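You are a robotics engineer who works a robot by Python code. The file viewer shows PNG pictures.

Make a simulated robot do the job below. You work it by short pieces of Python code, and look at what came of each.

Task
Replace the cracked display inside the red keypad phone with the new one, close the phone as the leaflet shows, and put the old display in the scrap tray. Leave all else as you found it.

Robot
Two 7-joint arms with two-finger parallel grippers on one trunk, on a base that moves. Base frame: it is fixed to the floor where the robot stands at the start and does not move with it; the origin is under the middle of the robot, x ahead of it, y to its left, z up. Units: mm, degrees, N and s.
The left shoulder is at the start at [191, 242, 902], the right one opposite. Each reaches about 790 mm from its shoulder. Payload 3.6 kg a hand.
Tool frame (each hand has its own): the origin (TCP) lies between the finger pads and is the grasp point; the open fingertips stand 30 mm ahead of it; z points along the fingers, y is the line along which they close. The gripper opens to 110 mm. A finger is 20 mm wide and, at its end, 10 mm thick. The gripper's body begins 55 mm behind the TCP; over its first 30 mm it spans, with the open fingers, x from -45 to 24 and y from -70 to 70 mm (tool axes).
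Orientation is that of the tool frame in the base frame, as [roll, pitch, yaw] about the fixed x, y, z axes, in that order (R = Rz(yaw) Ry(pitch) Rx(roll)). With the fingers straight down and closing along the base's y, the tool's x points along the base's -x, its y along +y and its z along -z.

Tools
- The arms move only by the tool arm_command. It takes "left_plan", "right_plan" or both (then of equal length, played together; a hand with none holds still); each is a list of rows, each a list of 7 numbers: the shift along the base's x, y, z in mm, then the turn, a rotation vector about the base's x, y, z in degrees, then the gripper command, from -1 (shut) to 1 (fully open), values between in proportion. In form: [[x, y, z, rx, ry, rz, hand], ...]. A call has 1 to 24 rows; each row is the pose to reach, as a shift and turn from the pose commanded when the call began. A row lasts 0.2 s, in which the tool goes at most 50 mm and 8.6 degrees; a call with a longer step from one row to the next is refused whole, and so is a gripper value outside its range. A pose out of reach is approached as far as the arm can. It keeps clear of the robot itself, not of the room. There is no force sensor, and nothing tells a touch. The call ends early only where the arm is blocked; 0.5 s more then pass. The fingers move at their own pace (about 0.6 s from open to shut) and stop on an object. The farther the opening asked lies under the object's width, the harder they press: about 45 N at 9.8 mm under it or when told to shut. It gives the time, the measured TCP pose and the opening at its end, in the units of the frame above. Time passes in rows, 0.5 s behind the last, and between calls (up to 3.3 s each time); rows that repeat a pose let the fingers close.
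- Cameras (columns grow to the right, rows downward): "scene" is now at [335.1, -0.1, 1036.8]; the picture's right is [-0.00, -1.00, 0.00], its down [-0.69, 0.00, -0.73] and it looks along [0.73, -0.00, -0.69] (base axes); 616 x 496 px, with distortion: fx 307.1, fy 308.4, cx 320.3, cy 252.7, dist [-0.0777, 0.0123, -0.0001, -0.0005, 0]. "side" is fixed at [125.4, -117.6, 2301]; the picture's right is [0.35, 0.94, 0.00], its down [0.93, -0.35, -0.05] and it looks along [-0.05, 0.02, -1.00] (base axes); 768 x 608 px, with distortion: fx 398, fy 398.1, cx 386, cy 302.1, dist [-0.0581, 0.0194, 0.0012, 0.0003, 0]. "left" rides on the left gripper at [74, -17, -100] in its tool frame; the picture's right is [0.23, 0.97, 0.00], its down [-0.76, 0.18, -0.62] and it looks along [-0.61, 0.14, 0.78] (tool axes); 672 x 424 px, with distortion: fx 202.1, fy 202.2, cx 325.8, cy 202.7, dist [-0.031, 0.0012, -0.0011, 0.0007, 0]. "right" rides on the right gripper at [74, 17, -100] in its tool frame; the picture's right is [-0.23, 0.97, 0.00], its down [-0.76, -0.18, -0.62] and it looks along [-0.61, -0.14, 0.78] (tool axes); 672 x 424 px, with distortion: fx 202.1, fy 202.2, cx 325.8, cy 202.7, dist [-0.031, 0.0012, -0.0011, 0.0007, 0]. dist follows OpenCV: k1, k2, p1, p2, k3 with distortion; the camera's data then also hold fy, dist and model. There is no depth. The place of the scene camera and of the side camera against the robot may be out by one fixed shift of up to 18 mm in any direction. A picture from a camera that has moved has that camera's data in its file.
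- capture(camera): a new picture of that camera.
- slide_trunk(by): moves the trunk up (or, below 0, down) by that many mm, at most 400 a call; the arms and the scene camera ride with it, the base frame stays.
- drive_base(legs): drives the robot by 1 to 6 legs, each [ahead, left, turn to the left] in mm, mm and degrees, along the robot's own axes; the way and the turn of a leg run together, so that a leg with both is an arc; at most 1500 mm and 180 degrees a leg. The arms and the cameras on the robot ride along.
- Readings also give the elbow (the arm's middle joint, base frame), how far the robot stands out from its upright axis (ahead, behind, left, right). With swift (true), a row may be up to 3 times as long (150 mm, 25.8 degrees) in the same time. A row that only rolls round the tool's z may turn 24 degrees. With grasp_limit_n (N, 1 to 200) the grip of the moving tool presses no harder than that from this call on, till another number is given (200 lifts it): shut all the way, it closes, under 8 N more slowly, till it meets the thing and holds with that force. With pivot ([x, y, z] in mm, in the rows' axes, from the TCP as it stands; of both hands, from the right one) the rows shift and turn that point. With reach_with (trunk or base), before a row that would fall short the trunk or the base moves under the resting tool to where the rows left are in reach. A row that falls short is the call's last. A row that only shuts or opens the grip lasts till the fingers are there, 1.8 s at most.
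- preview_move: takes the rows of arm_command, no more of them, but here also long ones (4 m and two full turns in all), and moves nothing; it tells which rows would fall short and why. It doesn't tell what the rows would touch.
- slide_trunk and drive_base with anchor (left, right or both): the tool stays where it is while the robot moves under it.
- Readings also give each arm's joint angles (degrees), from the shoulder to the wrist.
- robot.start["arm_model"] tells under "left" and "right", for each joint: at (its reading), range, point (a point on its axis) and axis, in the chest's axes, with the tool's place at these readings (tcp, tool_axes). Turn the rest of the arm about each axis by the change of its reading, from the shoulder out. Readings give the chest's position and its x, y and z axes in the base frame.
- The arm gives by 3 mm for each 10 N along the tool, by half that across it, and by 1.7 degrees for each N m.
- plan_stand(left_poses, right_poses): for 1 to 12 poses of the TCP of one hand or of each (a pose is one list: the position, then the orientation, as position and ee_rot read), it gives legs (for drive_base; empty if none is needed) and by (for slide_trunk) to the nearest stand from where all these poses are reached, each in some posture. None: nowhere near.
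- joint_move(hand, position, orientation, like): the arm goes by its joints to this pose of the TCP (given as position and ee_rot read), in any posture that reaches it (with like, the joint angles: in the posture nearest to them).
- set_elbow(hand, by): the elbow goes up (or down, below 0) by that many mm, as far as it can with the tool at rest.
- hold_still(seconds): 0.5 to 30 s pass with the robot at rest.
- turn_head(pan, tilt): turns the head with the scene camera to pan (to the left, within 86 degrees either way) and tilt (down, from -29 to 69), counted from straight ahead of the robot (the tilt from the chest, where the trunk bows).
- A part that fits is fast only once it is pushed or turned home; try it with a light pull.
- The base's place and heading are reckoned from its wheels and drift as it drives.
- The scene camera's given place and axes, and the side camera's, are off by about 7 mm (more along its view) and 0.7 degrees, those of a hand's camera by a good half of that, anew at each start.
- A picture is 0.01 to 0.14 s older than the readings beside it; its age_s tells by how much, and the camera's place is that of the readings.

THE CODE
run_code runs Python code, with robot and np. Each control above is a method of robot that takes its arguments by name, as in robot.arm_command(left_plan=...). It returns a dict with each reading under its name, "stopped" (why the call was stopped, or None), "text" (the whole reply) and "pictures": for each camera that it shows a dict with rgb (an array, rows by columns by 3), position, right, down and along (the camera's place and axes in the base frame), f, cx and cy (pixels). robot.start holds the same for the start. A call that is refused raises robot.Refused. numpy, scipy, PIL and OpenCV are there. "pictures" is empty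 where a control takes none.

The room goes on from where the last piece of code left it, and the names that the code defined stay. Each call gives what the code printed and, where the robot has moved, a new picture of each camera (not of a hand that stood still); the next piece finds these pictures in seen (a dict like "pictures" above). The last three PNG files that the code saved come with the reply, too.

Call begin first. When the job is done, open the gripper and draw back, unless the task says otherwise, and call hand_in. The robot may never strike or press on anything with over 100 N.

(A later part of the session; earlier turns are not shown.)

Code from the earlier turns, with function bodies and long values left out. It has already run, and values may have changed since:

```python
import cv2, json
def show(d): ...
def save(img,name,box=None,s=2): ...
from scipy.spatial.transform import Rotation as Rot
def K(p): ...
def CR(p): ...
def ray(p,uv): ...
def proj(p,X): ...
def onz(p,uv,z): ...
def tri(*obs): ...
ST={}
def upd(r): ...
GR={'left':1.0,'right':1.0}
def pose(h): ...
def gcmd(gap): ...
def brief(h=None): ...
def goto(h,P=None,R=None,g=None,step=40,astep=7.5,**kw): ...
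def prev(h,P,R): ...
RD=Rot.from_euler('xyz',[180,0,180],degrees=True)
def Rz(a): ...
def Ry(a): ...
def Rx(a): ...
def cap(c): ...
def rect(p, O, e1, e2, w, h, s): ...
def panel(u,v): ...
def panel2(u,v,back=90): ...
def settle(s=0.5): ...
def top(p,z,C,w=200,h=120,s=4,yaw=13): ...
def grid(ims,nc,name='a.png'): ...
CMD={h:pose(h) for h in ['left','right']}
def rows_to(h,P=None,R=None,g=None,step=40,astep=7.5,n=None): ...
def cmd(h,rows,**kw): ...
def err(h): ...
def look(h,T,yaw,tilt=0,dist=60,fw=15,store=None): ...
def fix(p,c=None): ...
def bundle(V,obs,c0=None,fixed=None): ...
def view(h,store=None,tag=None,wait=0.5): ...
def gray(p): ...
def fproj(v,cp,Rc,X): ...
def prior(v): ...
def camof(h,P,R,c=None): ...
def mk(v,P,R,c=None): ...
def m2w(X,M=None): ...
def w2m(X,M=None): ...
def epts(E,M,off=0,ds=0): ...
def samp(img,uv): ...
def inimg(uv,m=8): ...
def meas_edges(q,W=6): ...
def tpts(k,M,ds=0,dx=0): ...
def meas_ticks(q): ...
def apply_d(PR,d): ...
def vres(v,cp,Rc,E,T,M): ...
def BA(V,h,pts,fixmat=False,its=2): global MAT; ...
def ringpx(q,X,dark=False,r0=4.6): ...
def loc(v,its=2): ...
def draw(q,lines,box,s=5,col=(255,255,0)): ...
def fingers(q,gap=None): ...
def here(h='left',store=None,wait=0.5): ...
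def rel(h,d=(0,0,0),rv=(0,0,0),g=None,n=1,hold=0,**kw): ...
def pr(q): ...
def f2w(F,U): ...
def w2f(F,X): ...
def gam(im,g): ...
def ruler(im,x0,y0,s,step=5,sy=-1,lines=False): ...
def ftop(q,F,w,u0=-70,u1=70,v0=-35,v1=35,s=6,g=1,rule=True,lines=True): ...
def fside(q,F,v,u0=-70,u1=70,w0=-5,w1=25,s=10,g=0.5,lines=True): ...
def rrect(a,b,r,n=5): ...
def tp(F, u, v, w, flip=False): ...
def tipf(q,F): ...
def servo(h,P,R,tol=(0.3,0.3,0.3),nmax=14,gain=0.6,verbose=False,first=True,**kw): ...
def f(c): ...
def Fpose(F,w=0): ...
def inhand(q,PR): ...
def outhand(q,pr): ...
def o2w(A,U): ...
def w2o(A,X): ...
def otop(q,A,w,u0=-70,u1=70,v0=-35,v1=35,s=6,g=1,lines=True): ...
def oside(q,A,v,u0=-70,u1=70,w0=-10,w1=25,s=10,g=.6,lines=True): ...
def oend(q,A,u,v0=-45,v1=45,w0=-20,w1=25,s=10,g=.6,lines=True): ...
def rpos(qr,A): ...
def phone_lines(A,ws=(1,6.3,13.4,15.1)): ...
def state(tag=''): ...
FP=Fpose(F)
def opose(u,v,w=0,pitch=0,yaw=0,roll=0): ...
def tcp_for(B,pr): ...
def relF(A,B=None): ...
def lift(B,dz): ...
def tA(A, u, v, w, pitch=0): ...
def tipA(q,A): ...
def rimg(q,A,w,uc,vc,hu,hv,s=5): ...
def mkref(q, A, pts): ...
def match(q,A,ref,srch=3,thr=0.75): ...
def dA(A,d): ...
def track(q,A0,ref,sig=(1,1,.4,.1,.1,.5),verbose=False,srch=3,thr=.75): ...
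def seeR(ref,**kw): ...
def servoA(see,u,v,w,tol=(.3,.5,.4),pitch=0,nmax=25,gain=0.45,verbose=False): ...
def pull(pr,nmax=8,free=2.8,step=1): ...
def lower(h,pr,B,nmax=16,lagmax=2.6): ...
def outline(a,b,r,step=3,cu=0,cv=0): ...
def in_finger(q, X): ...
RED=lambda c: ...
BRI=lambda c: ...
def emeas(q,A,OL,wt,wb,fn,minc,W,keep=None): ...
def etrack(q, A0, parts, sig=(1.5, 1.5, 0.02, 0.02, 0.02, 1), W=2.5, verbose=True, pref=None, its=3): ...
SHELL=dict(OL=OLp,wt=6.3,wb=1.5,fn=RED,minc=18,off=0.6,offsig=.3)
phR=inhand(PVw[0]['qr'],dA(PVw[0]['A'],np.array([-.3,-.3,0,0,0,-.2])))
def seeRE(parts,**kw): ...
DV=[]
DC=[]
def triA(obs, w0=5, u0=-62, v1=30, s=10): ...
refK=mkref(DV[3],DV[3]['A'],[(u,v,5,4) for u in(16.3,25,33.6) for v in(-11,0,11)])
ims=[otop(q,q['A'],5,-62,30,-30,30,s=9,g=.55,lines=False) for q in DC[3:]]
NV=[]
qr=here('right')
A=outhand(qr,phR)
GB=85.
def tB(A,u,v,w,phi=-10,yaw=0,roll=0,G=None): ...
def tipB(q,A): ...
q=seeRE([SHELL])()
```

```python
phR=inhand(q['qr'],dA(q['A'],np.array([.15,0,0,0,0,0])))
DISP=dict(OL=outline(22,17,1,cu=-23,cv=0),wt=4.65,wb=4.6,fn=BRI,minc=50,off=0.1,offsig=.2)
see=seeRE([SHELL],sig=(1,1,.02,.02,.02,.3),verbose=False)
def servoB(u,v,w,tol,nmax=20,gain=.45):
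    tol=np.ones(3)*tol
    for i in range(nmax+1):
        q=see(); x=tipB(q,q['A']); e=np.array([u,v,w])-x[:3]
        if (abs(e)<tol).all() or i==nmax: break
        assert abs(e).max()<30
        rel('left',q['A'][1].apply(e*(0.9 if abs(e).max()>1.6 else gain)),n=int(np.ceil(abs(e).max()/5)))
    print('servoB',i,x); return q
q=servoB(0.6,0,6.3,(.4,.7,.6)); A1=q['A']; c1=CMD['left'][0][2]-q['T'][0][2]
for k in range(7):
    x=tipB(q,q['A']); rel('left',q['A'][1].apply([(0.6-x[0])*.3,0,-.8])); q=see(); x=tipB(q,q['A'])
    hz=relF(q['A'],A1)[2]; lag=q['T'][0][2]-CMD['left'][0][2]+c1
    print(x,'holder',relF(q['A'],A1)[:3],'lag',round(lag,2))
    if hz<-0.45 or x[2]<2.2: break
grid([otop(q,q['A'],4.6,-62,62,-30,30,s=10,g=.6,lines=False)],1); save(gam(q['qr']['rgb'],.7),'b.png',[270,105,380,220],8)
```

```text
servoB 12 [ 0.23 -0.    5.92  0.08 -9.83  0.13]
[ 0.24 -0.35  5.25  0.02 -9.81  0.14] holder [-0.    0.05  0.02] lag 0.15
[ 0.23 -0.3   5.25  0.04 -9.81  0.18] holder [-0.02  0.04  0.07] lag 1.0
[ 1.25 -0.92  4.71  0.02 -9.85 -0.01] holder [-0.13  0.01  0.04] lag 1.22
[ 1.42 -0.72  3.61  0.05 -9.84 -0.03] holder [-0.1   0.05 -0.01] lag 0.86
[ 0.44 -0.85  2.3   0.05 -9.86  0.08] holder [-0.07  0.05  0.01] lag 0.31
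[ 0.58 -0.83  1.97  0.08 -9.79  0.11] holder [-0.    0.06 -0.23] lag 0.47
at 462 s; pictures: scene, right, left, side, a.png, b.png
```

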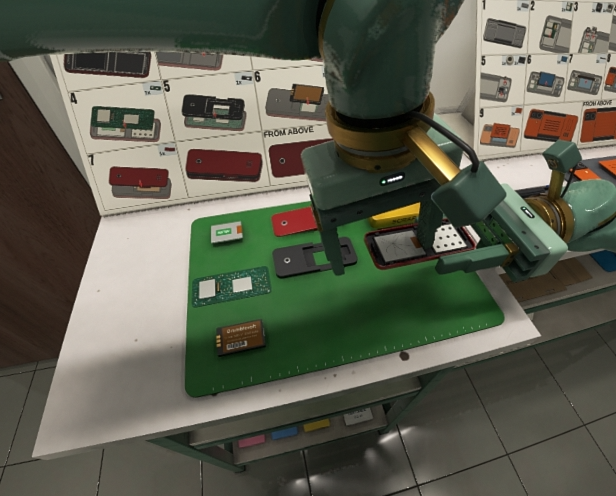

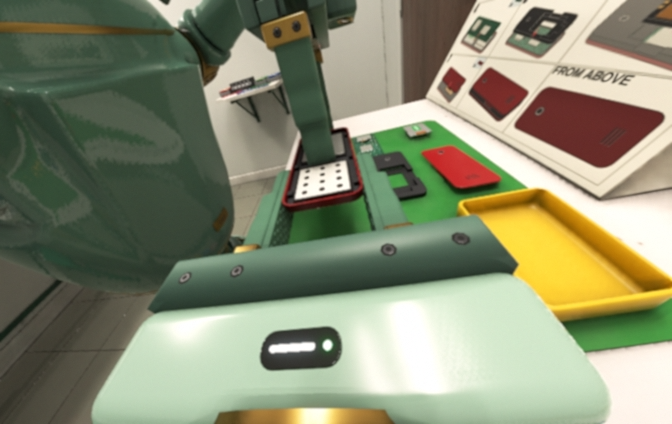

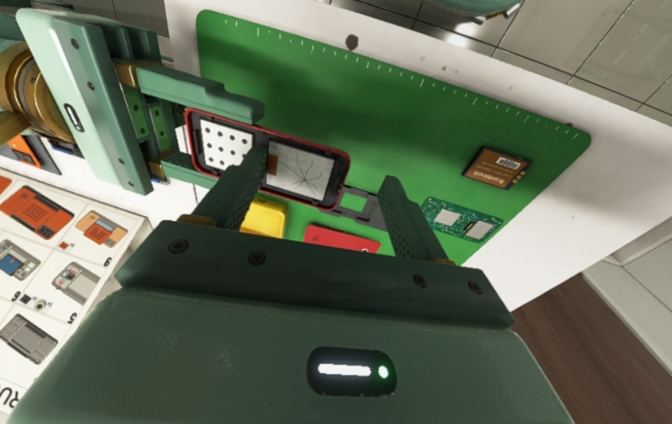

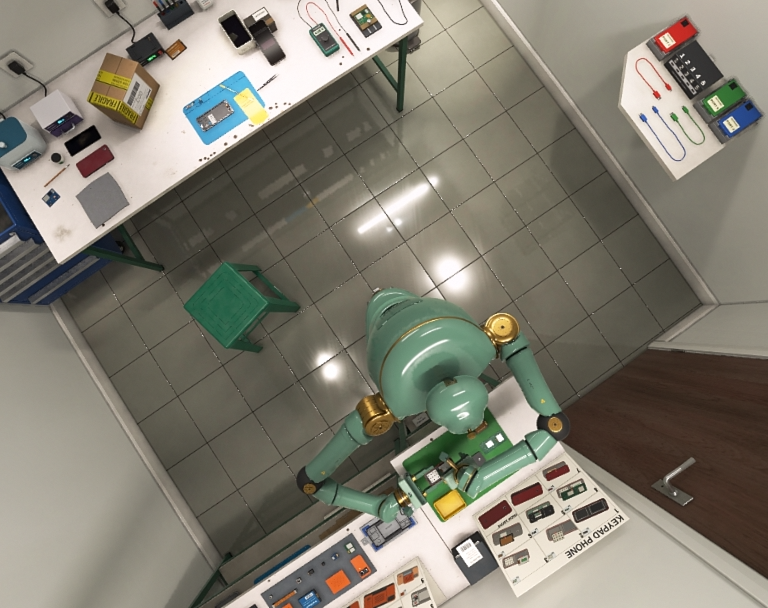

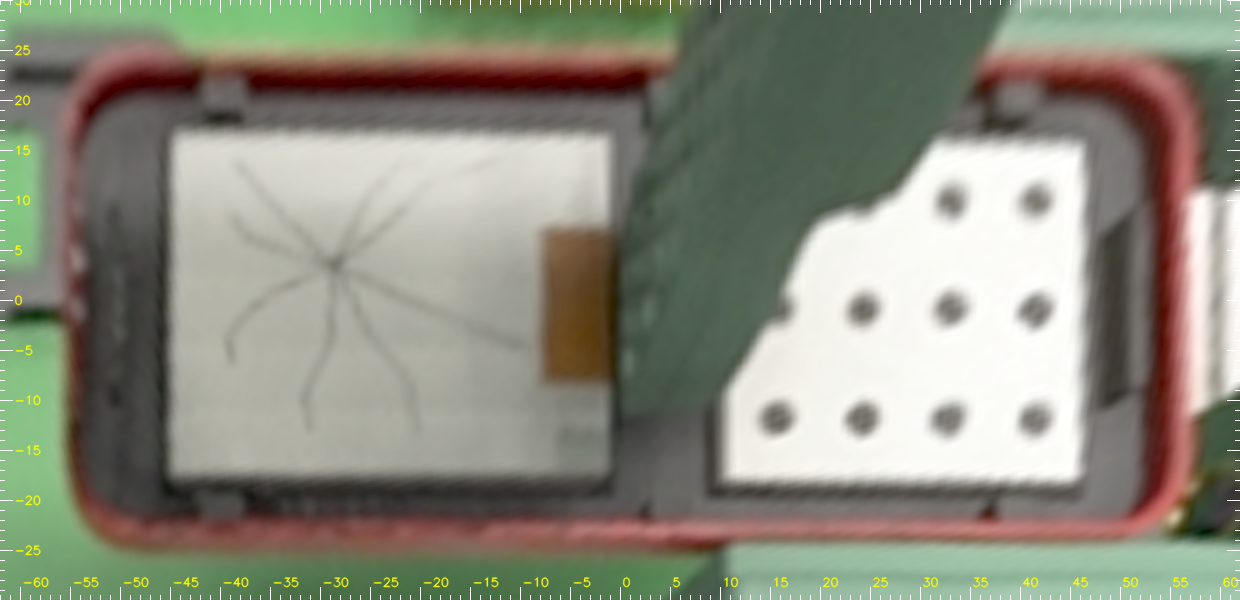

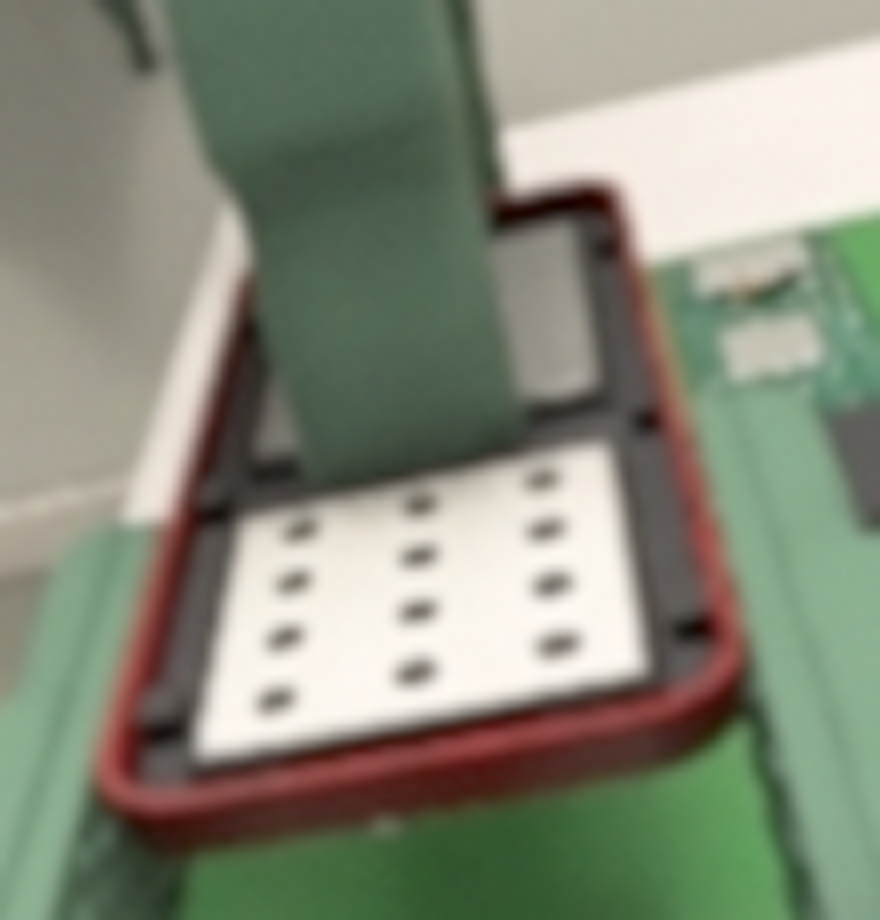

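```python
A=q['A']; A1=A
cB=tipB(q,A)[:3]+np.array([0,0,-0.5])  # nominal (unloaded) place of the fingertip edge
def moveB(t,n=2,rv=(0,0,0)):
    global cB
    t=np.array(t,float); piv=CMD['left'][1].apply([0,-GB/2,30])
    d=A1[1].apply(t-cB); r=A1[1].apply(np.array(rv,float)); rows=[]
    for i in range(1,n+1):
        Ri=Rot.from_rotvec(r*i/n,degrees=True); rows.append(list(d*i/n+piv-Ri.apply(piv))+list(r*i/n)+[GR['left']])
    cmd('left',rows); cB=t
    q=see(); print('nominal',cB,'seen',tipB(q,q['A']),'holder',relF(q['A'],A1)[:3]); return q
SQ=[]
SQ.append(moveB([-1,-0.5,2.2])); SQ.append(moveB([-3.2,-0.5,2.2])); SQ.append(moveB([-3.4,-0.5,4.5])); SQ.append(moveB([-3.6,-0.5,6.5]))
grid([otop(q,q['A'],4.6,-62,20,-30,30,s=9,g=.6,lines=False) for q in SQ],2)
grid([cv2.resize(gam(x['qr']['rgb'][120:190,280:370],.7),None,fx=8,fy=8,interpolation=cv2.INTER_CUBIC) for x in (SQ[1],SQ[-1])],2,'b.png')
```

```text
nominal [-1.  -0.5  2.2] seen [-0.39  0.05  1.98  0.16 -9.8   0.1 ] holder [-0.72 -0.07  0.59]
nominal [-3.2 -0.5  2.2] seen [-0.92 -0.06  2.24  0.05 -9.9   0.1 ] holder [-1.34 -0.09 -0.06]
nominal [-3.4 -0.5  4.5] seen [-0.96  0.26  3.71  0.04 -9.85  0.09] holder [-1.29  0.03  0.26]
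nominal [-3.6 -0.5  6.5] seen [-1.28  0.31  6.55  0.05 -9.83  0.13] holder [-1.23 -0.27  0.12]
at 467 s; pictures: scene, right, left, side, a.png, b.png
```

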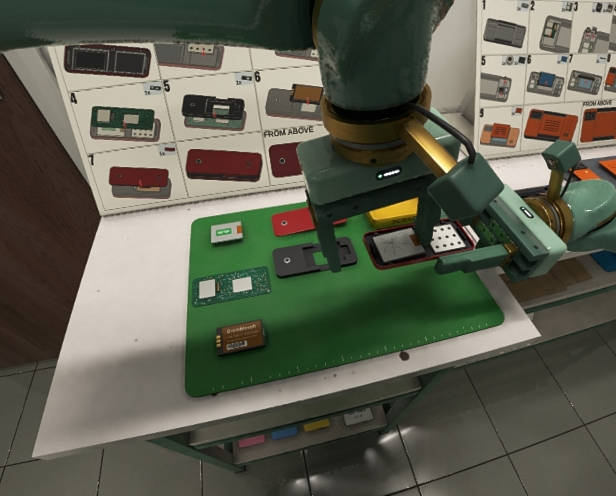

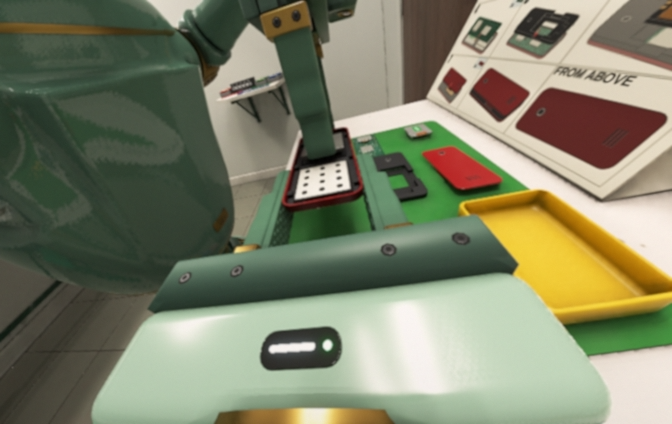

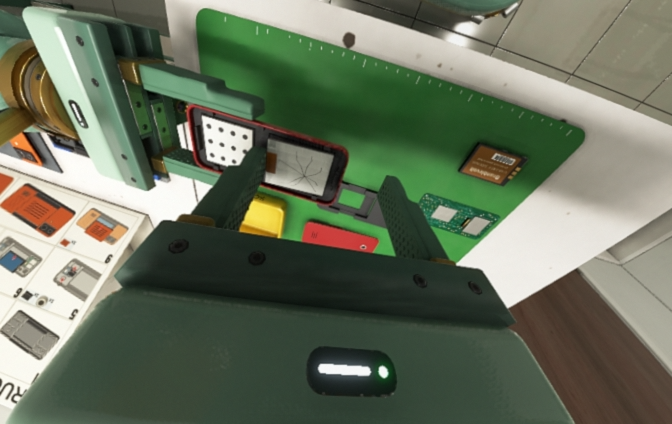

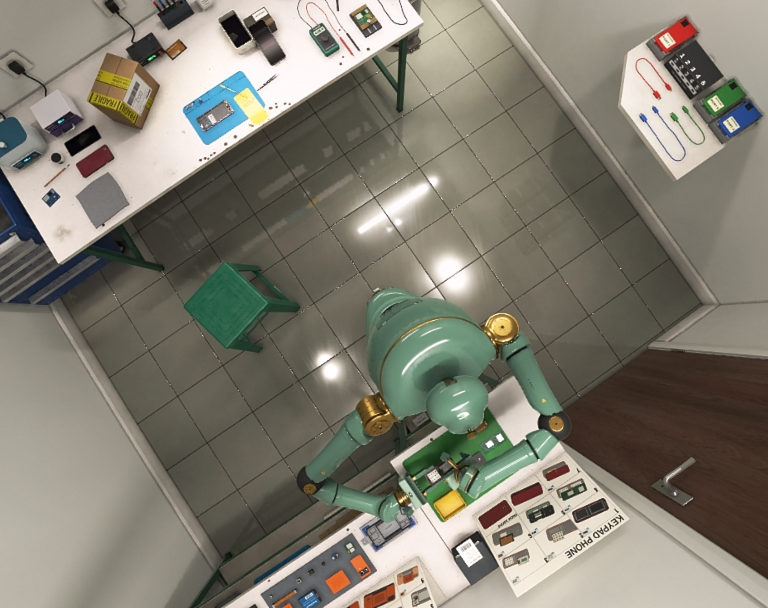

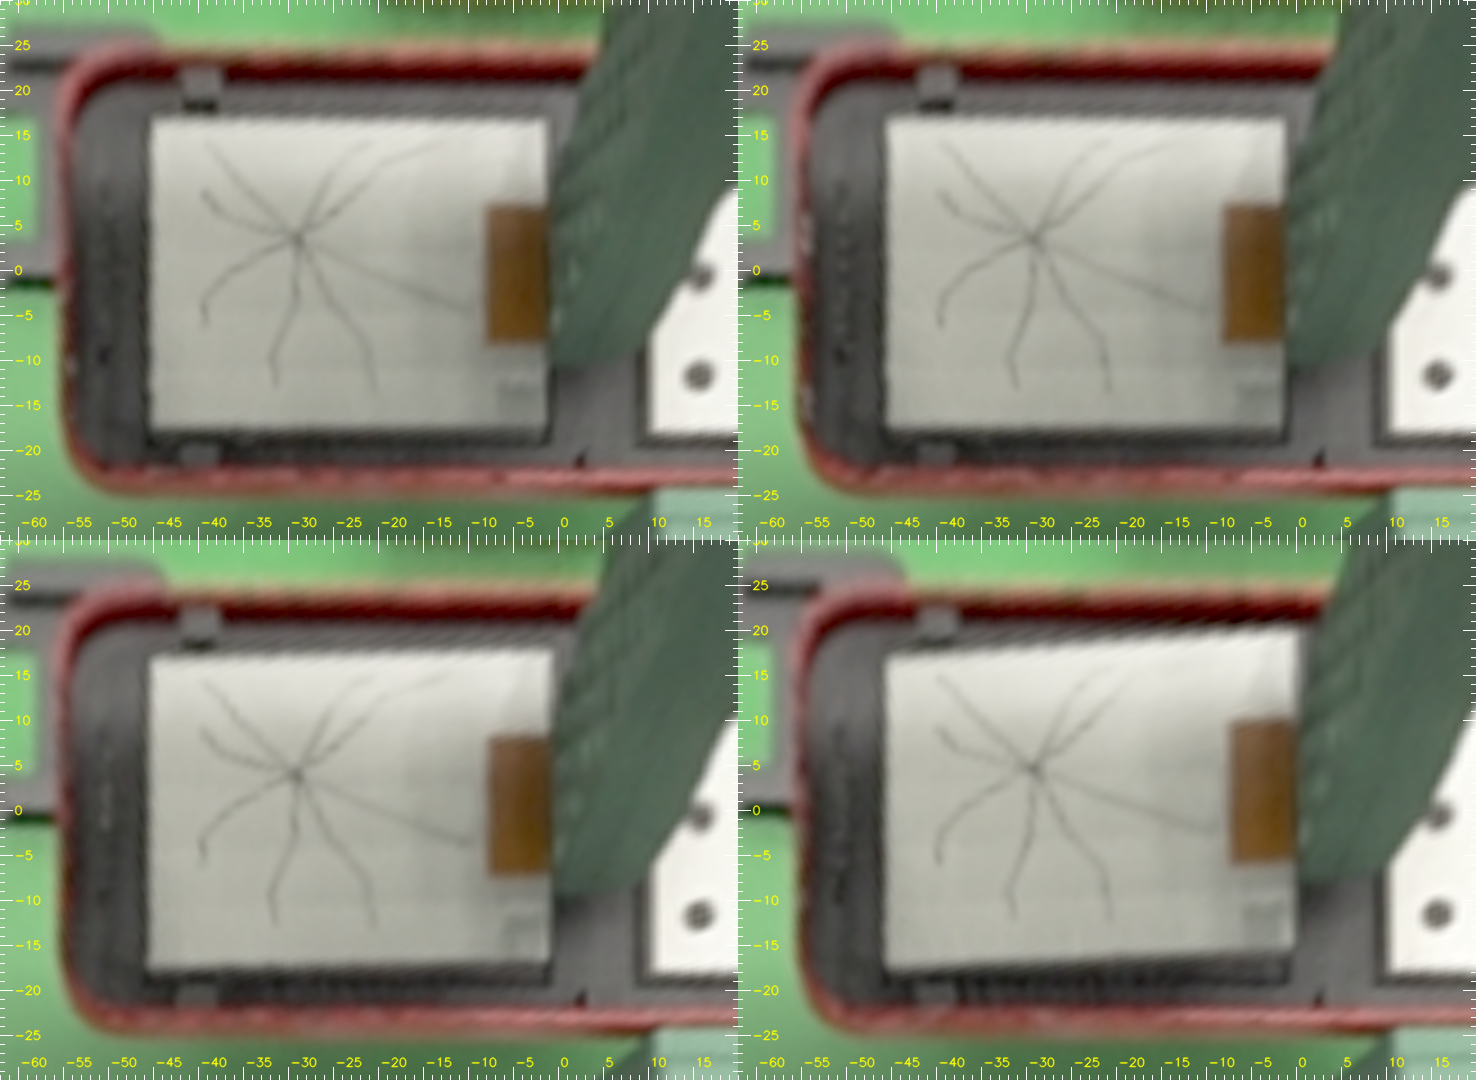

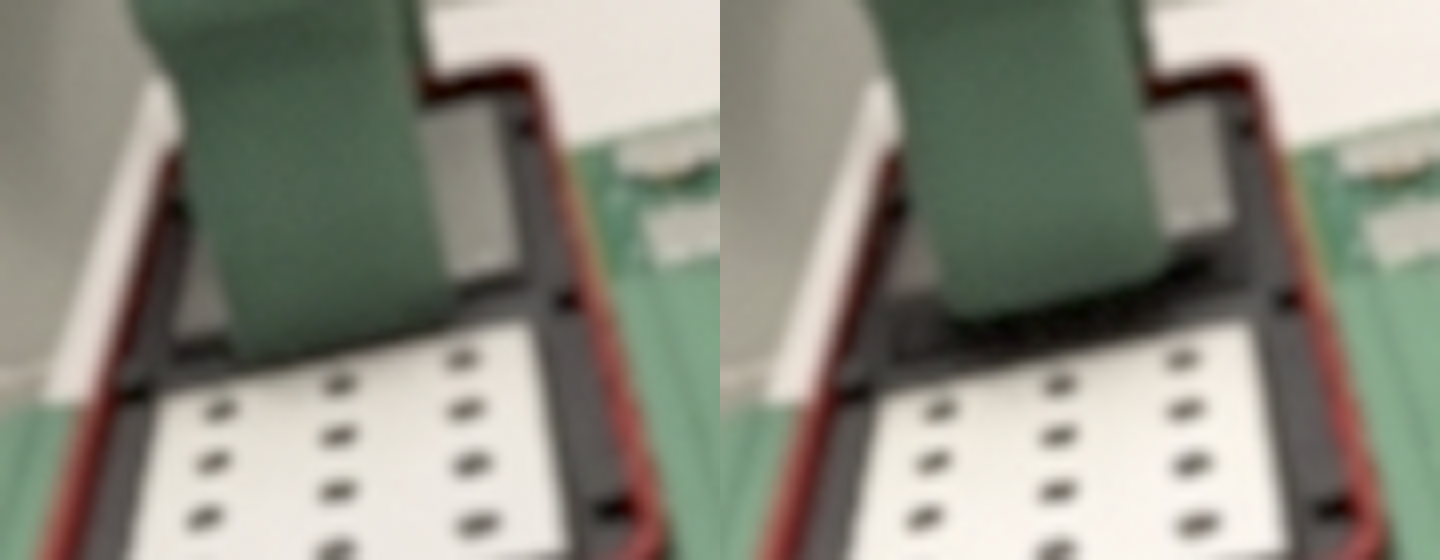

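```python
SQ=[]
SQ.append(moveB([-4.1,-0.5,11.5],n=4,rv=(0,-4,0))); SQ.append(moveB([-5.4,-0.5,15.8],n=4,rv=(0,-6,0)))
c2=np.array([-45.2,17,0]); b0=cB.copy()
for psi in (6,12,19):
    SQ.append(moveB(c2+Rz(psi).apply(b0-c2),n=4,rv=(0,0,6 if psi<19 else 7)))
    if tipB(SQ[-1],SQ[-1]['A'])[0]-cB[0]<0.3: print('preload gone'); break
grid([otop(q,q['A'],4.6,-62,25,-30,45,s=6,g=.6,lines=False) for q in SQ],3)
grid([cv2.resize(gam(x['qr']['rgb'][110:190,280:380],.7),None,fx=8,fy=8,interpolation=cv2.INTER_CUBIC) for x in (SQ[1],SQ[-1])],2,'b.png')
```

```text
nominal [-4.1 -0.5 11.5] seen [ -2.37   0.06  12.19   0.18 -13.91   0.16] holder [-1.05 -0.23 -0.05]
nominal [-5.4 -0.5 15.8] seen [ -3.58  -0.1   16.42   0.31 -19.84  -0.26] holder [-1.45 -0.2  -0.37]
nominal [-3.79  3.76 15.8 ] seen [ -2.23   3.8   16.82   1.18 -20.05   5.67] holder [-1.31 -0.27 -0.21]
nominal [-2.63  8.16 15.8 ] seen [ -1.26   8.74  16.75   2.29 -19.64  11.84] holder [-0.94 -0.31  0.24]
nominal [-1.87 13.41 15.8 ] seen [ -0.4   13.64  15.96   3.67 -19.63  18.46] holder [-1.05 -0.51  0.57]
at 476 s; pictures: scene, right, left, side, a.png, b.png
```

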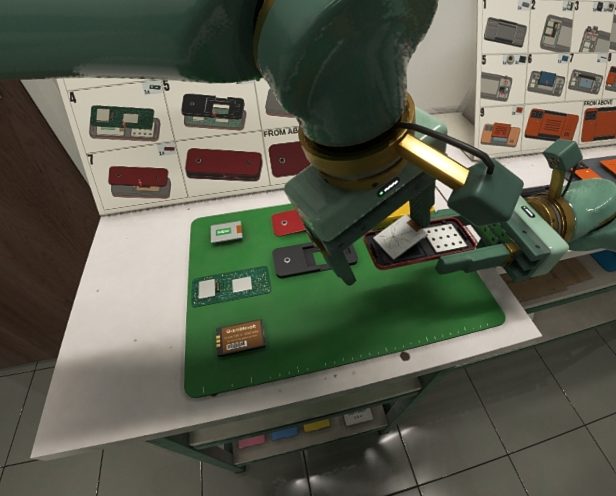

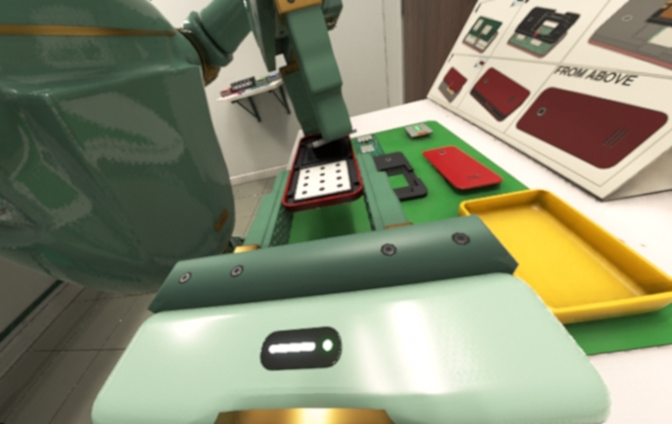

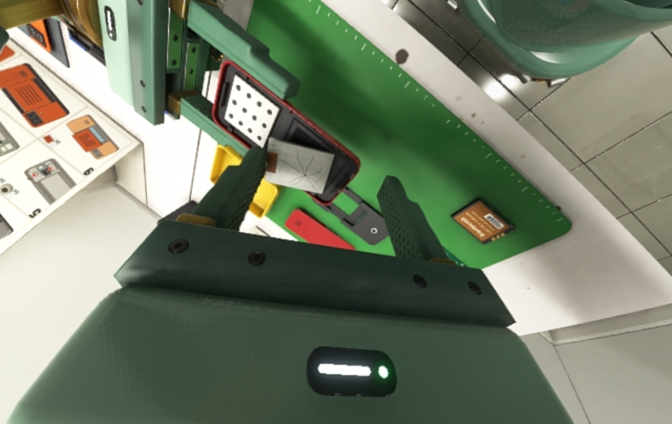

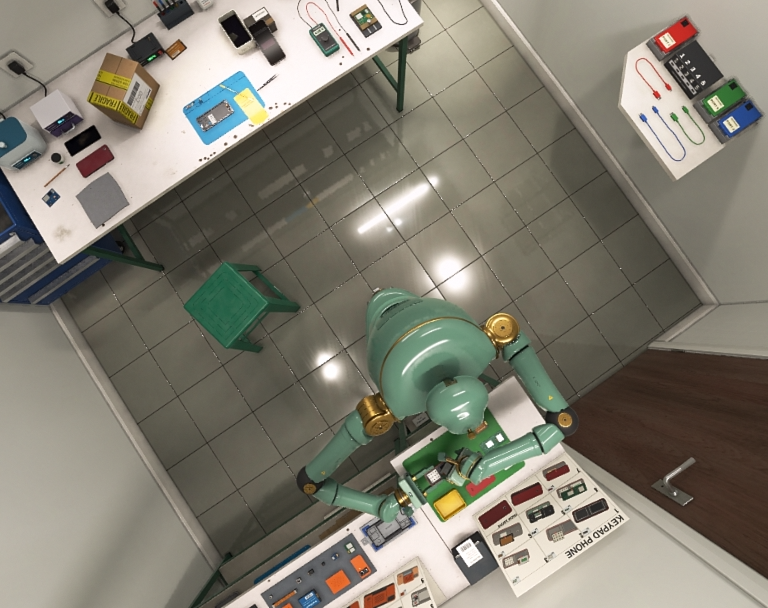

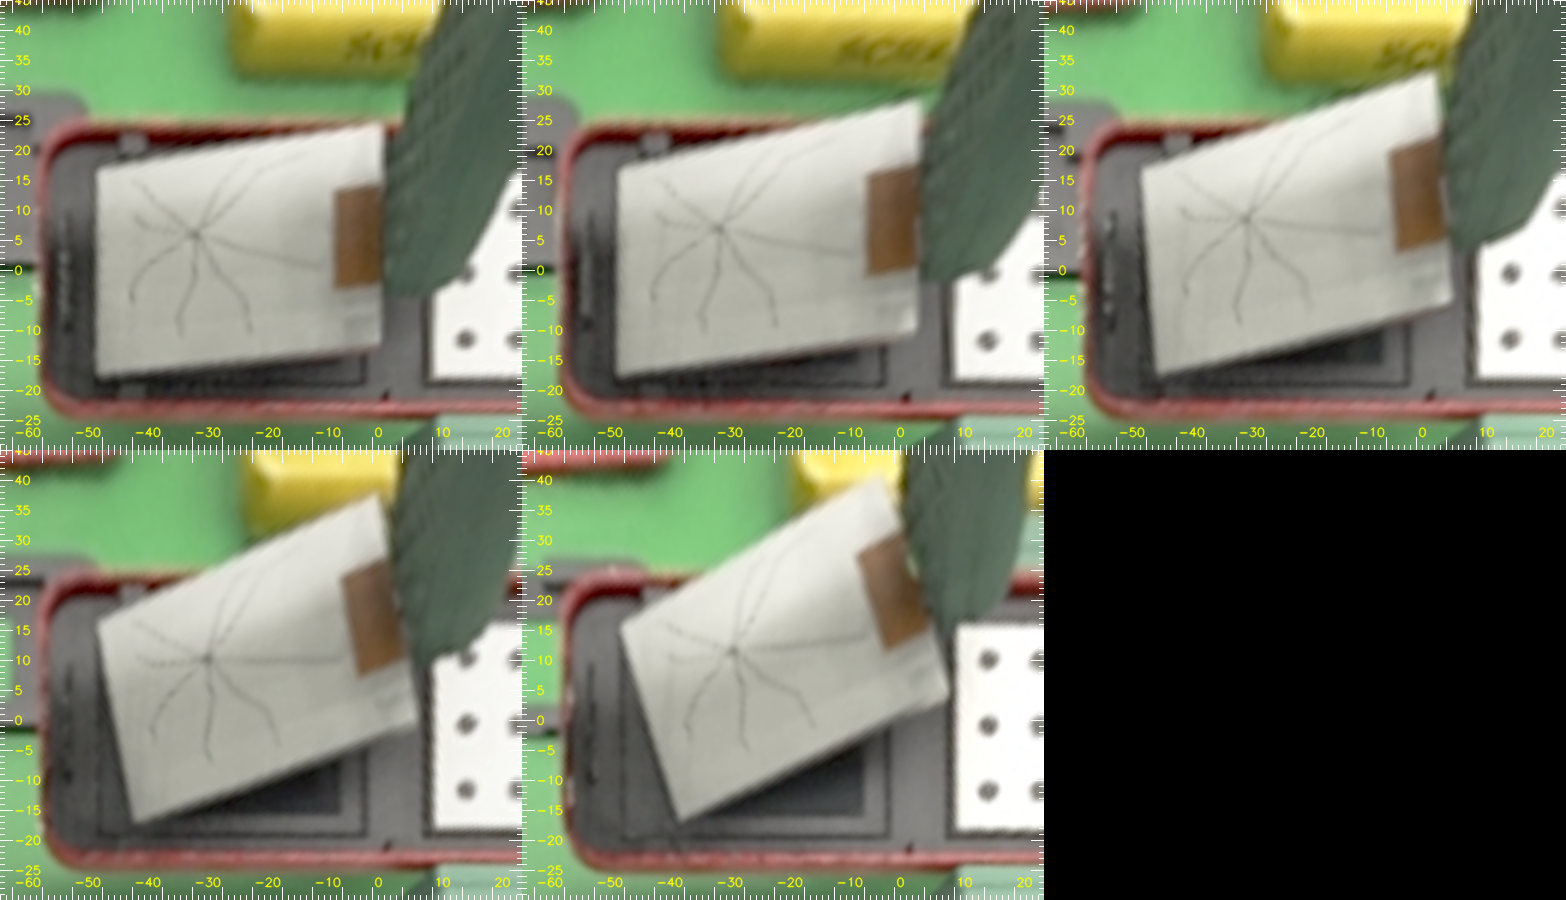

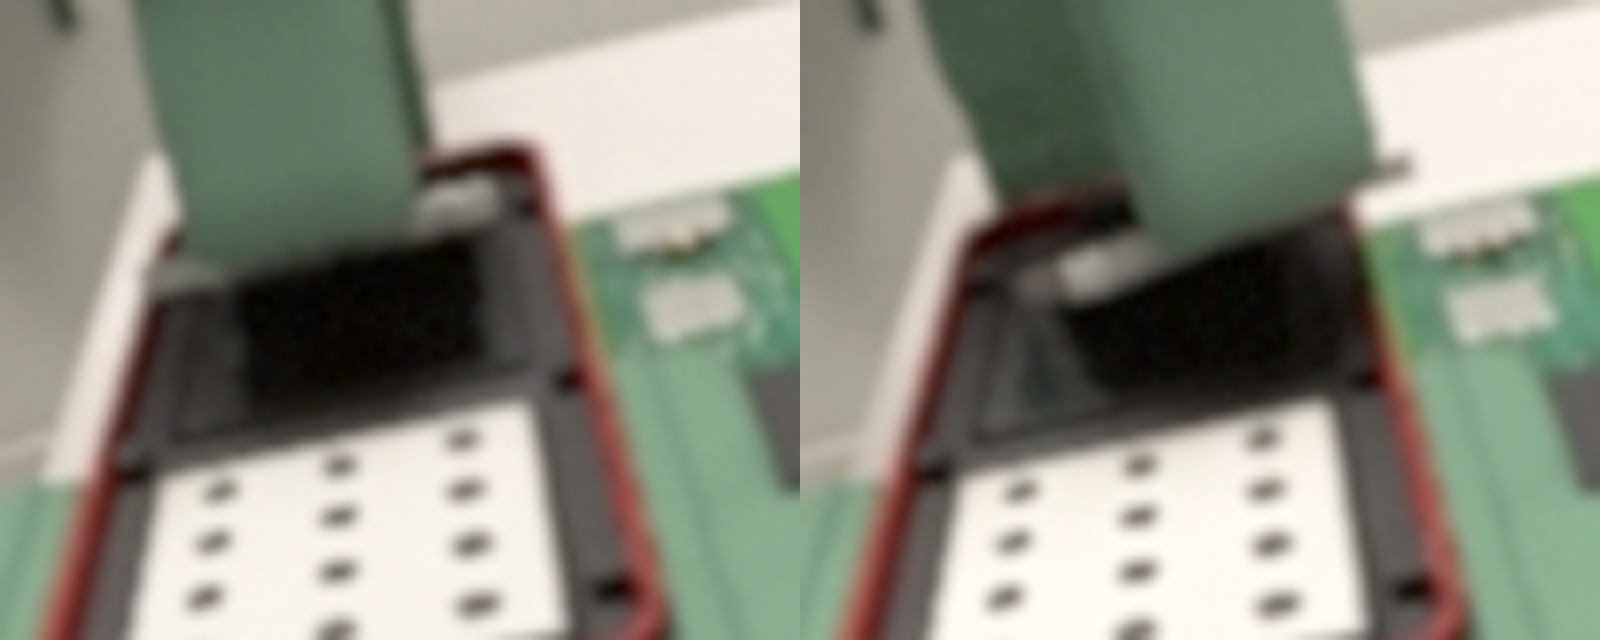

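```python
SQ=[]
SQ.append(moveB(cB+[1.6,0.55,-3],n=8)); SQ.append(moveB(cB+[3,1,-1],n=8))
SQ.append(moveB(cB+[3,1,5],n=3))
grid([otop(q,q['A'],4.6,-62,25,-30,45,s=6,g=.6,lines=False) for q in SQ],3)
grid([cv2.resize(gam(x['qr']['rgb'][110:190,280:380],.7),None,fx=8,fy=8,interpolation=cv2.INTER_CUBIC) for x in (SQ[1],SQ[-1])],2,'b.png')
```

```text
nominal [-0.27 13.96 12.8 ] seen [  0.76  13.54  12.49   3.55 -19.63  18.54] holder [-0.9  -0.2   0.55]
nominal [ 2.73 14.96 11.8 ] seen [  2.06  14.57  11.47   3.47 -19.66  18.71] holder [-0.13 -0.    0.64]
nominal [ 5.73 15.96 16.8 ] seen [  5.43  15.42  16.44   3.47 -19.64  18.79] holder [-0.15  0.03  0.76]
at 482 s; pictures: scene, right, left, side, a.png, b.png
```

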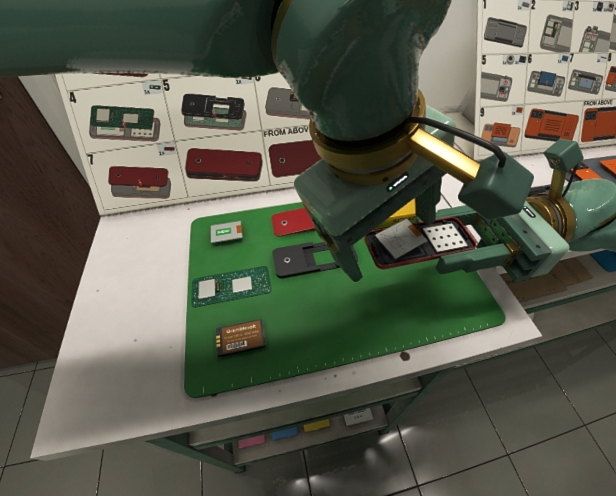

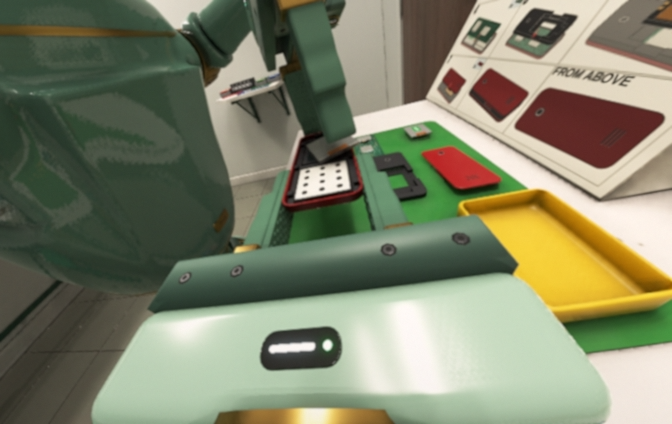

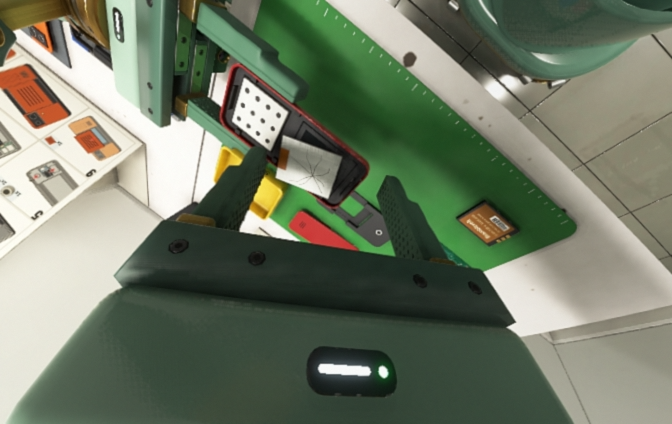

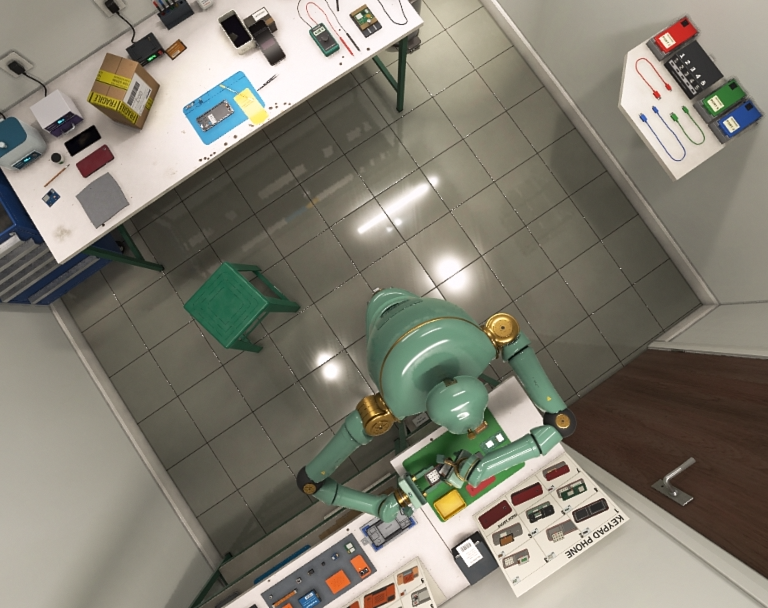

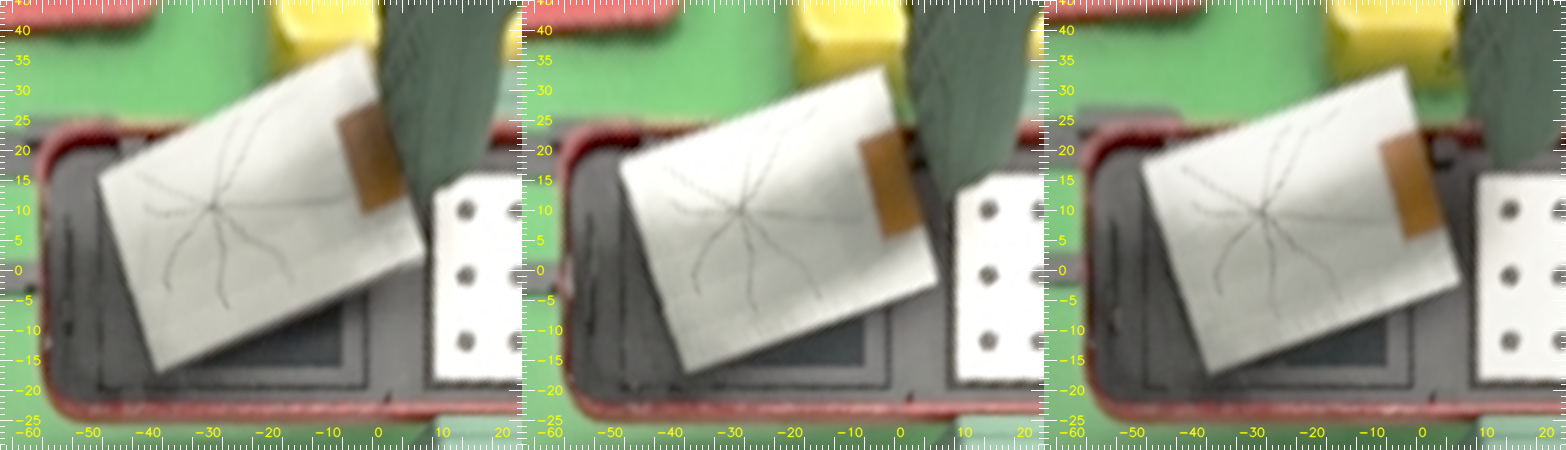

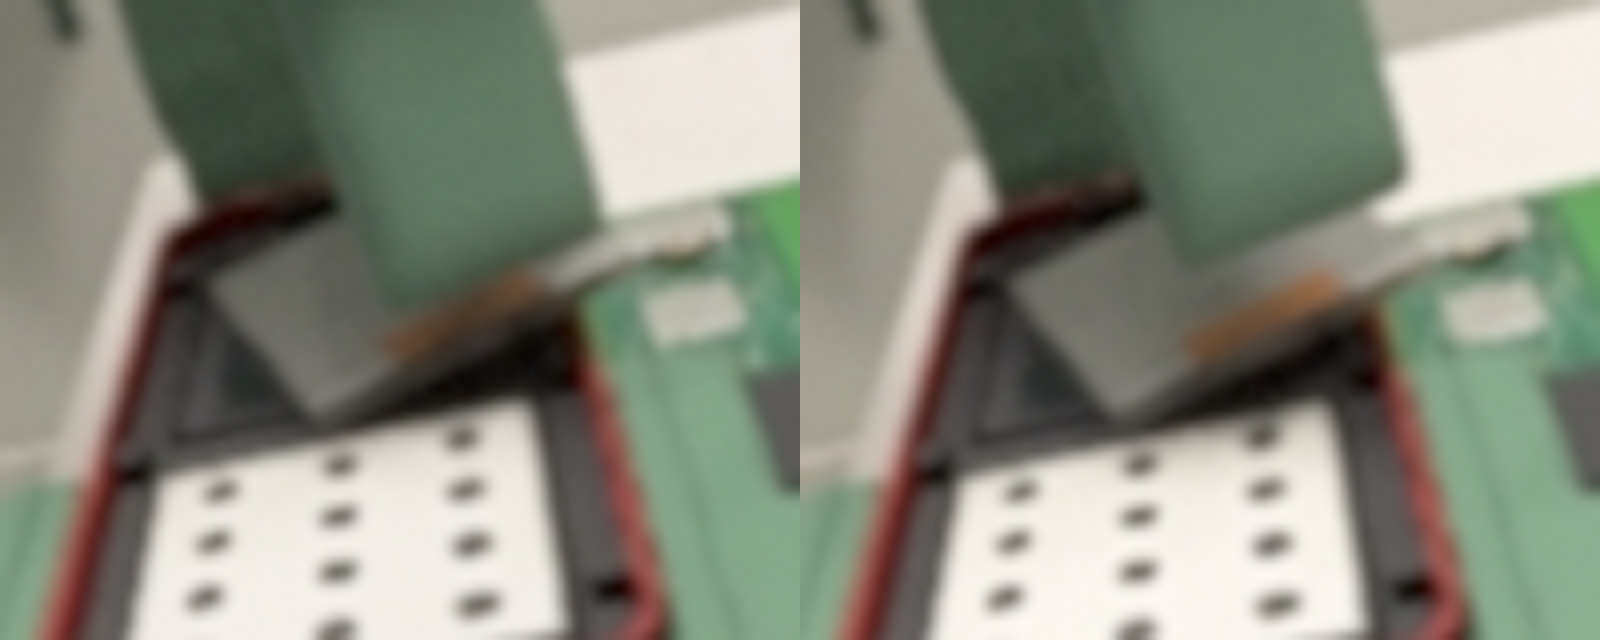

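```python
qprev=SQ[-1]
rel('left',[0,0,60],n=4)
A=qprev['A']
def mul(A,t,R): return o2w(A,t),A[1]*R
# the display's own frame: same coordinates as when it is seated
Rd=Rx(7)*Rz(19); Dg=mul(A,np.array([-34.3,-15.8,4.65])-Rd.apply([-45,-17,4.65]),Rd)
goto('left',*tA(Dg,-30,0,45)); goto('left',*tA(Dg,-25,0,25),g=gcmd(60))
q=see(); A=q['A']; Dg=mul(A,np.array([-34.3,-15.8,4.65])-Rd.apply([-45,-17,4.65]),Rd)
D1=etrack(q,Dg,[DISP],sig=(2,2,.1,.3,.3,2),W=3.5); print(relF(D1,A))
Dp=mul(qprev['A'],w2o(A,D1[0]),A[1].inv()*D1[1]); etrack(qprev,Dp,[DISP],sig=(2,2,.1,.3,.3,2))
for c in [(-45,-17),(-45,17),(-1,17),(-1,-17)]: print(c,w2o(A,o2w(D1,[*c,4.65])))
grid([otop(q,D1,4.65,-62,25,-35,35,s=8,g=.6),otop(qprev,Dp,4.65,-62,25,-35,35,s=8,g=.6)],2)
```

```text
etrack d [-0.35 -0.95 -0.01 -0.01 -0.16 -0.54 -0.06] [[(16, -0.01), (16, -0.02), (12, 0.03), (14, 0.04)]] pts 0
[ 2.69 14.26  3.65  6.96 -1.29 18.42]
   etrack d [-0.32 -0.49 -0.01  0.1   0.11  0.2  -0.07] [[(13, -0.03), (16, -0.04), (14, 0.01), (14, 0.03)]] pts 0
(-45, -17) [-34.62 -16.44   4.44]
(-45, 17) [-45.39  15.57   8.37]
(-1, 17) [-3.65 29.38 10.19]
(-1, -17) [ 7.11 -2.63  6.26]
at 487 s; pictures: scene, left, side, a.png
```

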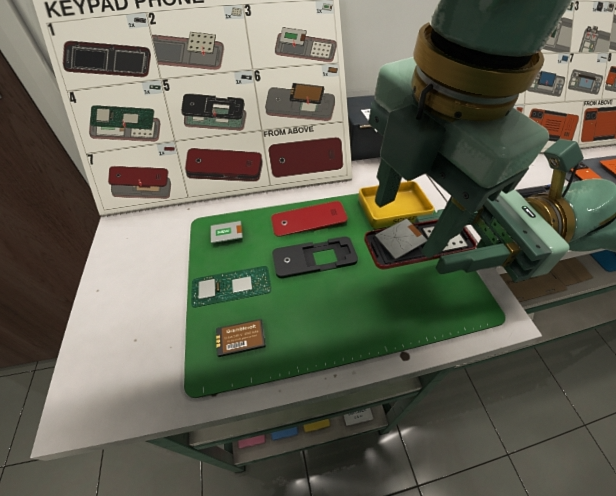

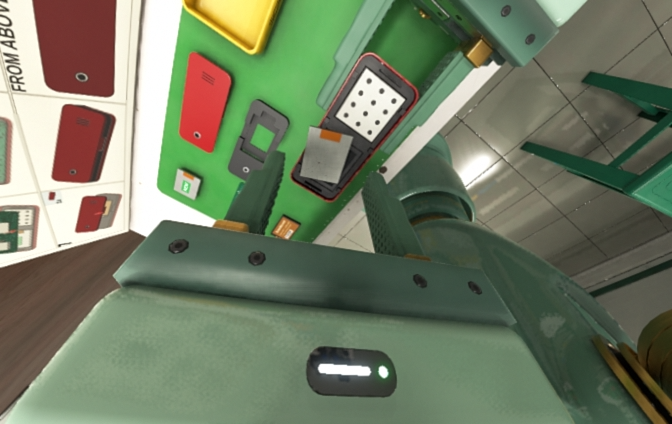

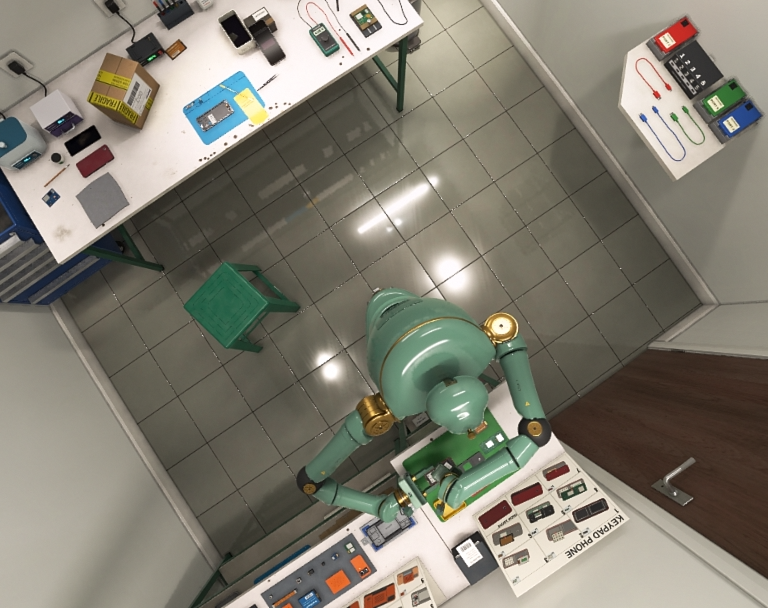

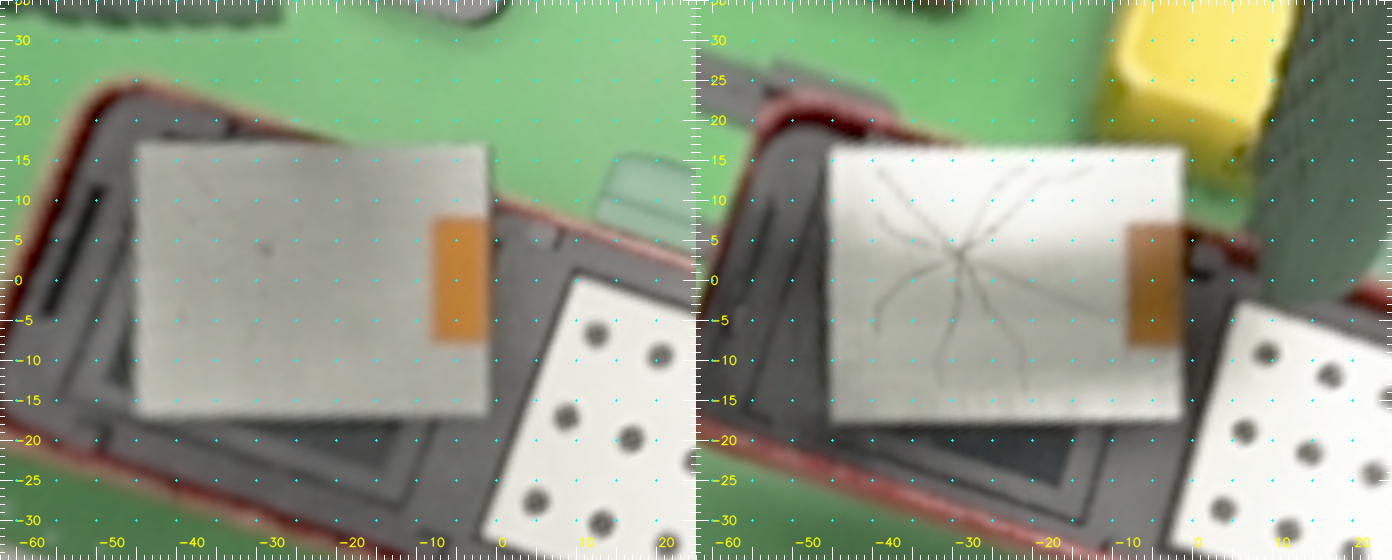

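```python
DinA=(w2o(A,D1[0]),A[1].inv()*D1[1])
def seeD():
    q=see(); q['S']=q['A']; q['A']=etrack(q,mul(q['S'],*DinA),[DISP],sig=(1,1,.05,.05,.05,.5),verbose=False); return q
goto('left',None,tA(mul(D1,[0,0,0],Rx(-1)),0,0,0)[1],g=gcmd(38.5))
q=servoA(seeD,-12.3,0,11,tol=1)
q=servoA(seeD,-12.3,0,6,tol=(.8,.5,.6))
q=servoA(seeD,-12.3,0,3.1,tol=(.8,.5,.35),nmax=12); q1=q
rel('left',g=-1,grasp_limit_n=10); q=seeD(); print(ST['left_finger_gap'],tipA(q,q['A'])); odL=inhand(q,q['A'])
rel('left',[0,0,12],n=5); q=here(); qr=here('right',wait=0); D2=etrack(q,outhand(q,odL),[DISP],sig=(1,1,.3,.5,.5,1)); print(ST['left_finger_gap'])
grid([otop(q1,q1['A'],4.65,-62,25,-35,35,s=8,g=.6),otop(q,D2,4.65,-62,25,-35,35,s=8,g=.6)],2)
save(gam(qr['rgb'],.7),'b.png',[270,95,390,220],8)
```

```text
servoA 2 [-12.48   0.63  11.34  -1.37   0.12   0.43]
servoA 1 [-12.33   0.41   6.4   -1.4    0.12   0.48]
servoA 5 [-12.2   -0.39   3.1   -1.4    0.13   0.6 ]
33.5 [-12.05   0.27   3.07  -1.42   0.16   0.39]
   etrack d [ 0.8   0.47  0.1  -0.03  0.74  0.07  0.47] [[(13, 0.05), (14, 0.03), 0, (4, -0.01)]] pts 0
33.5
at 501 s; pictures: scene, left, side, a.png, b.png
```

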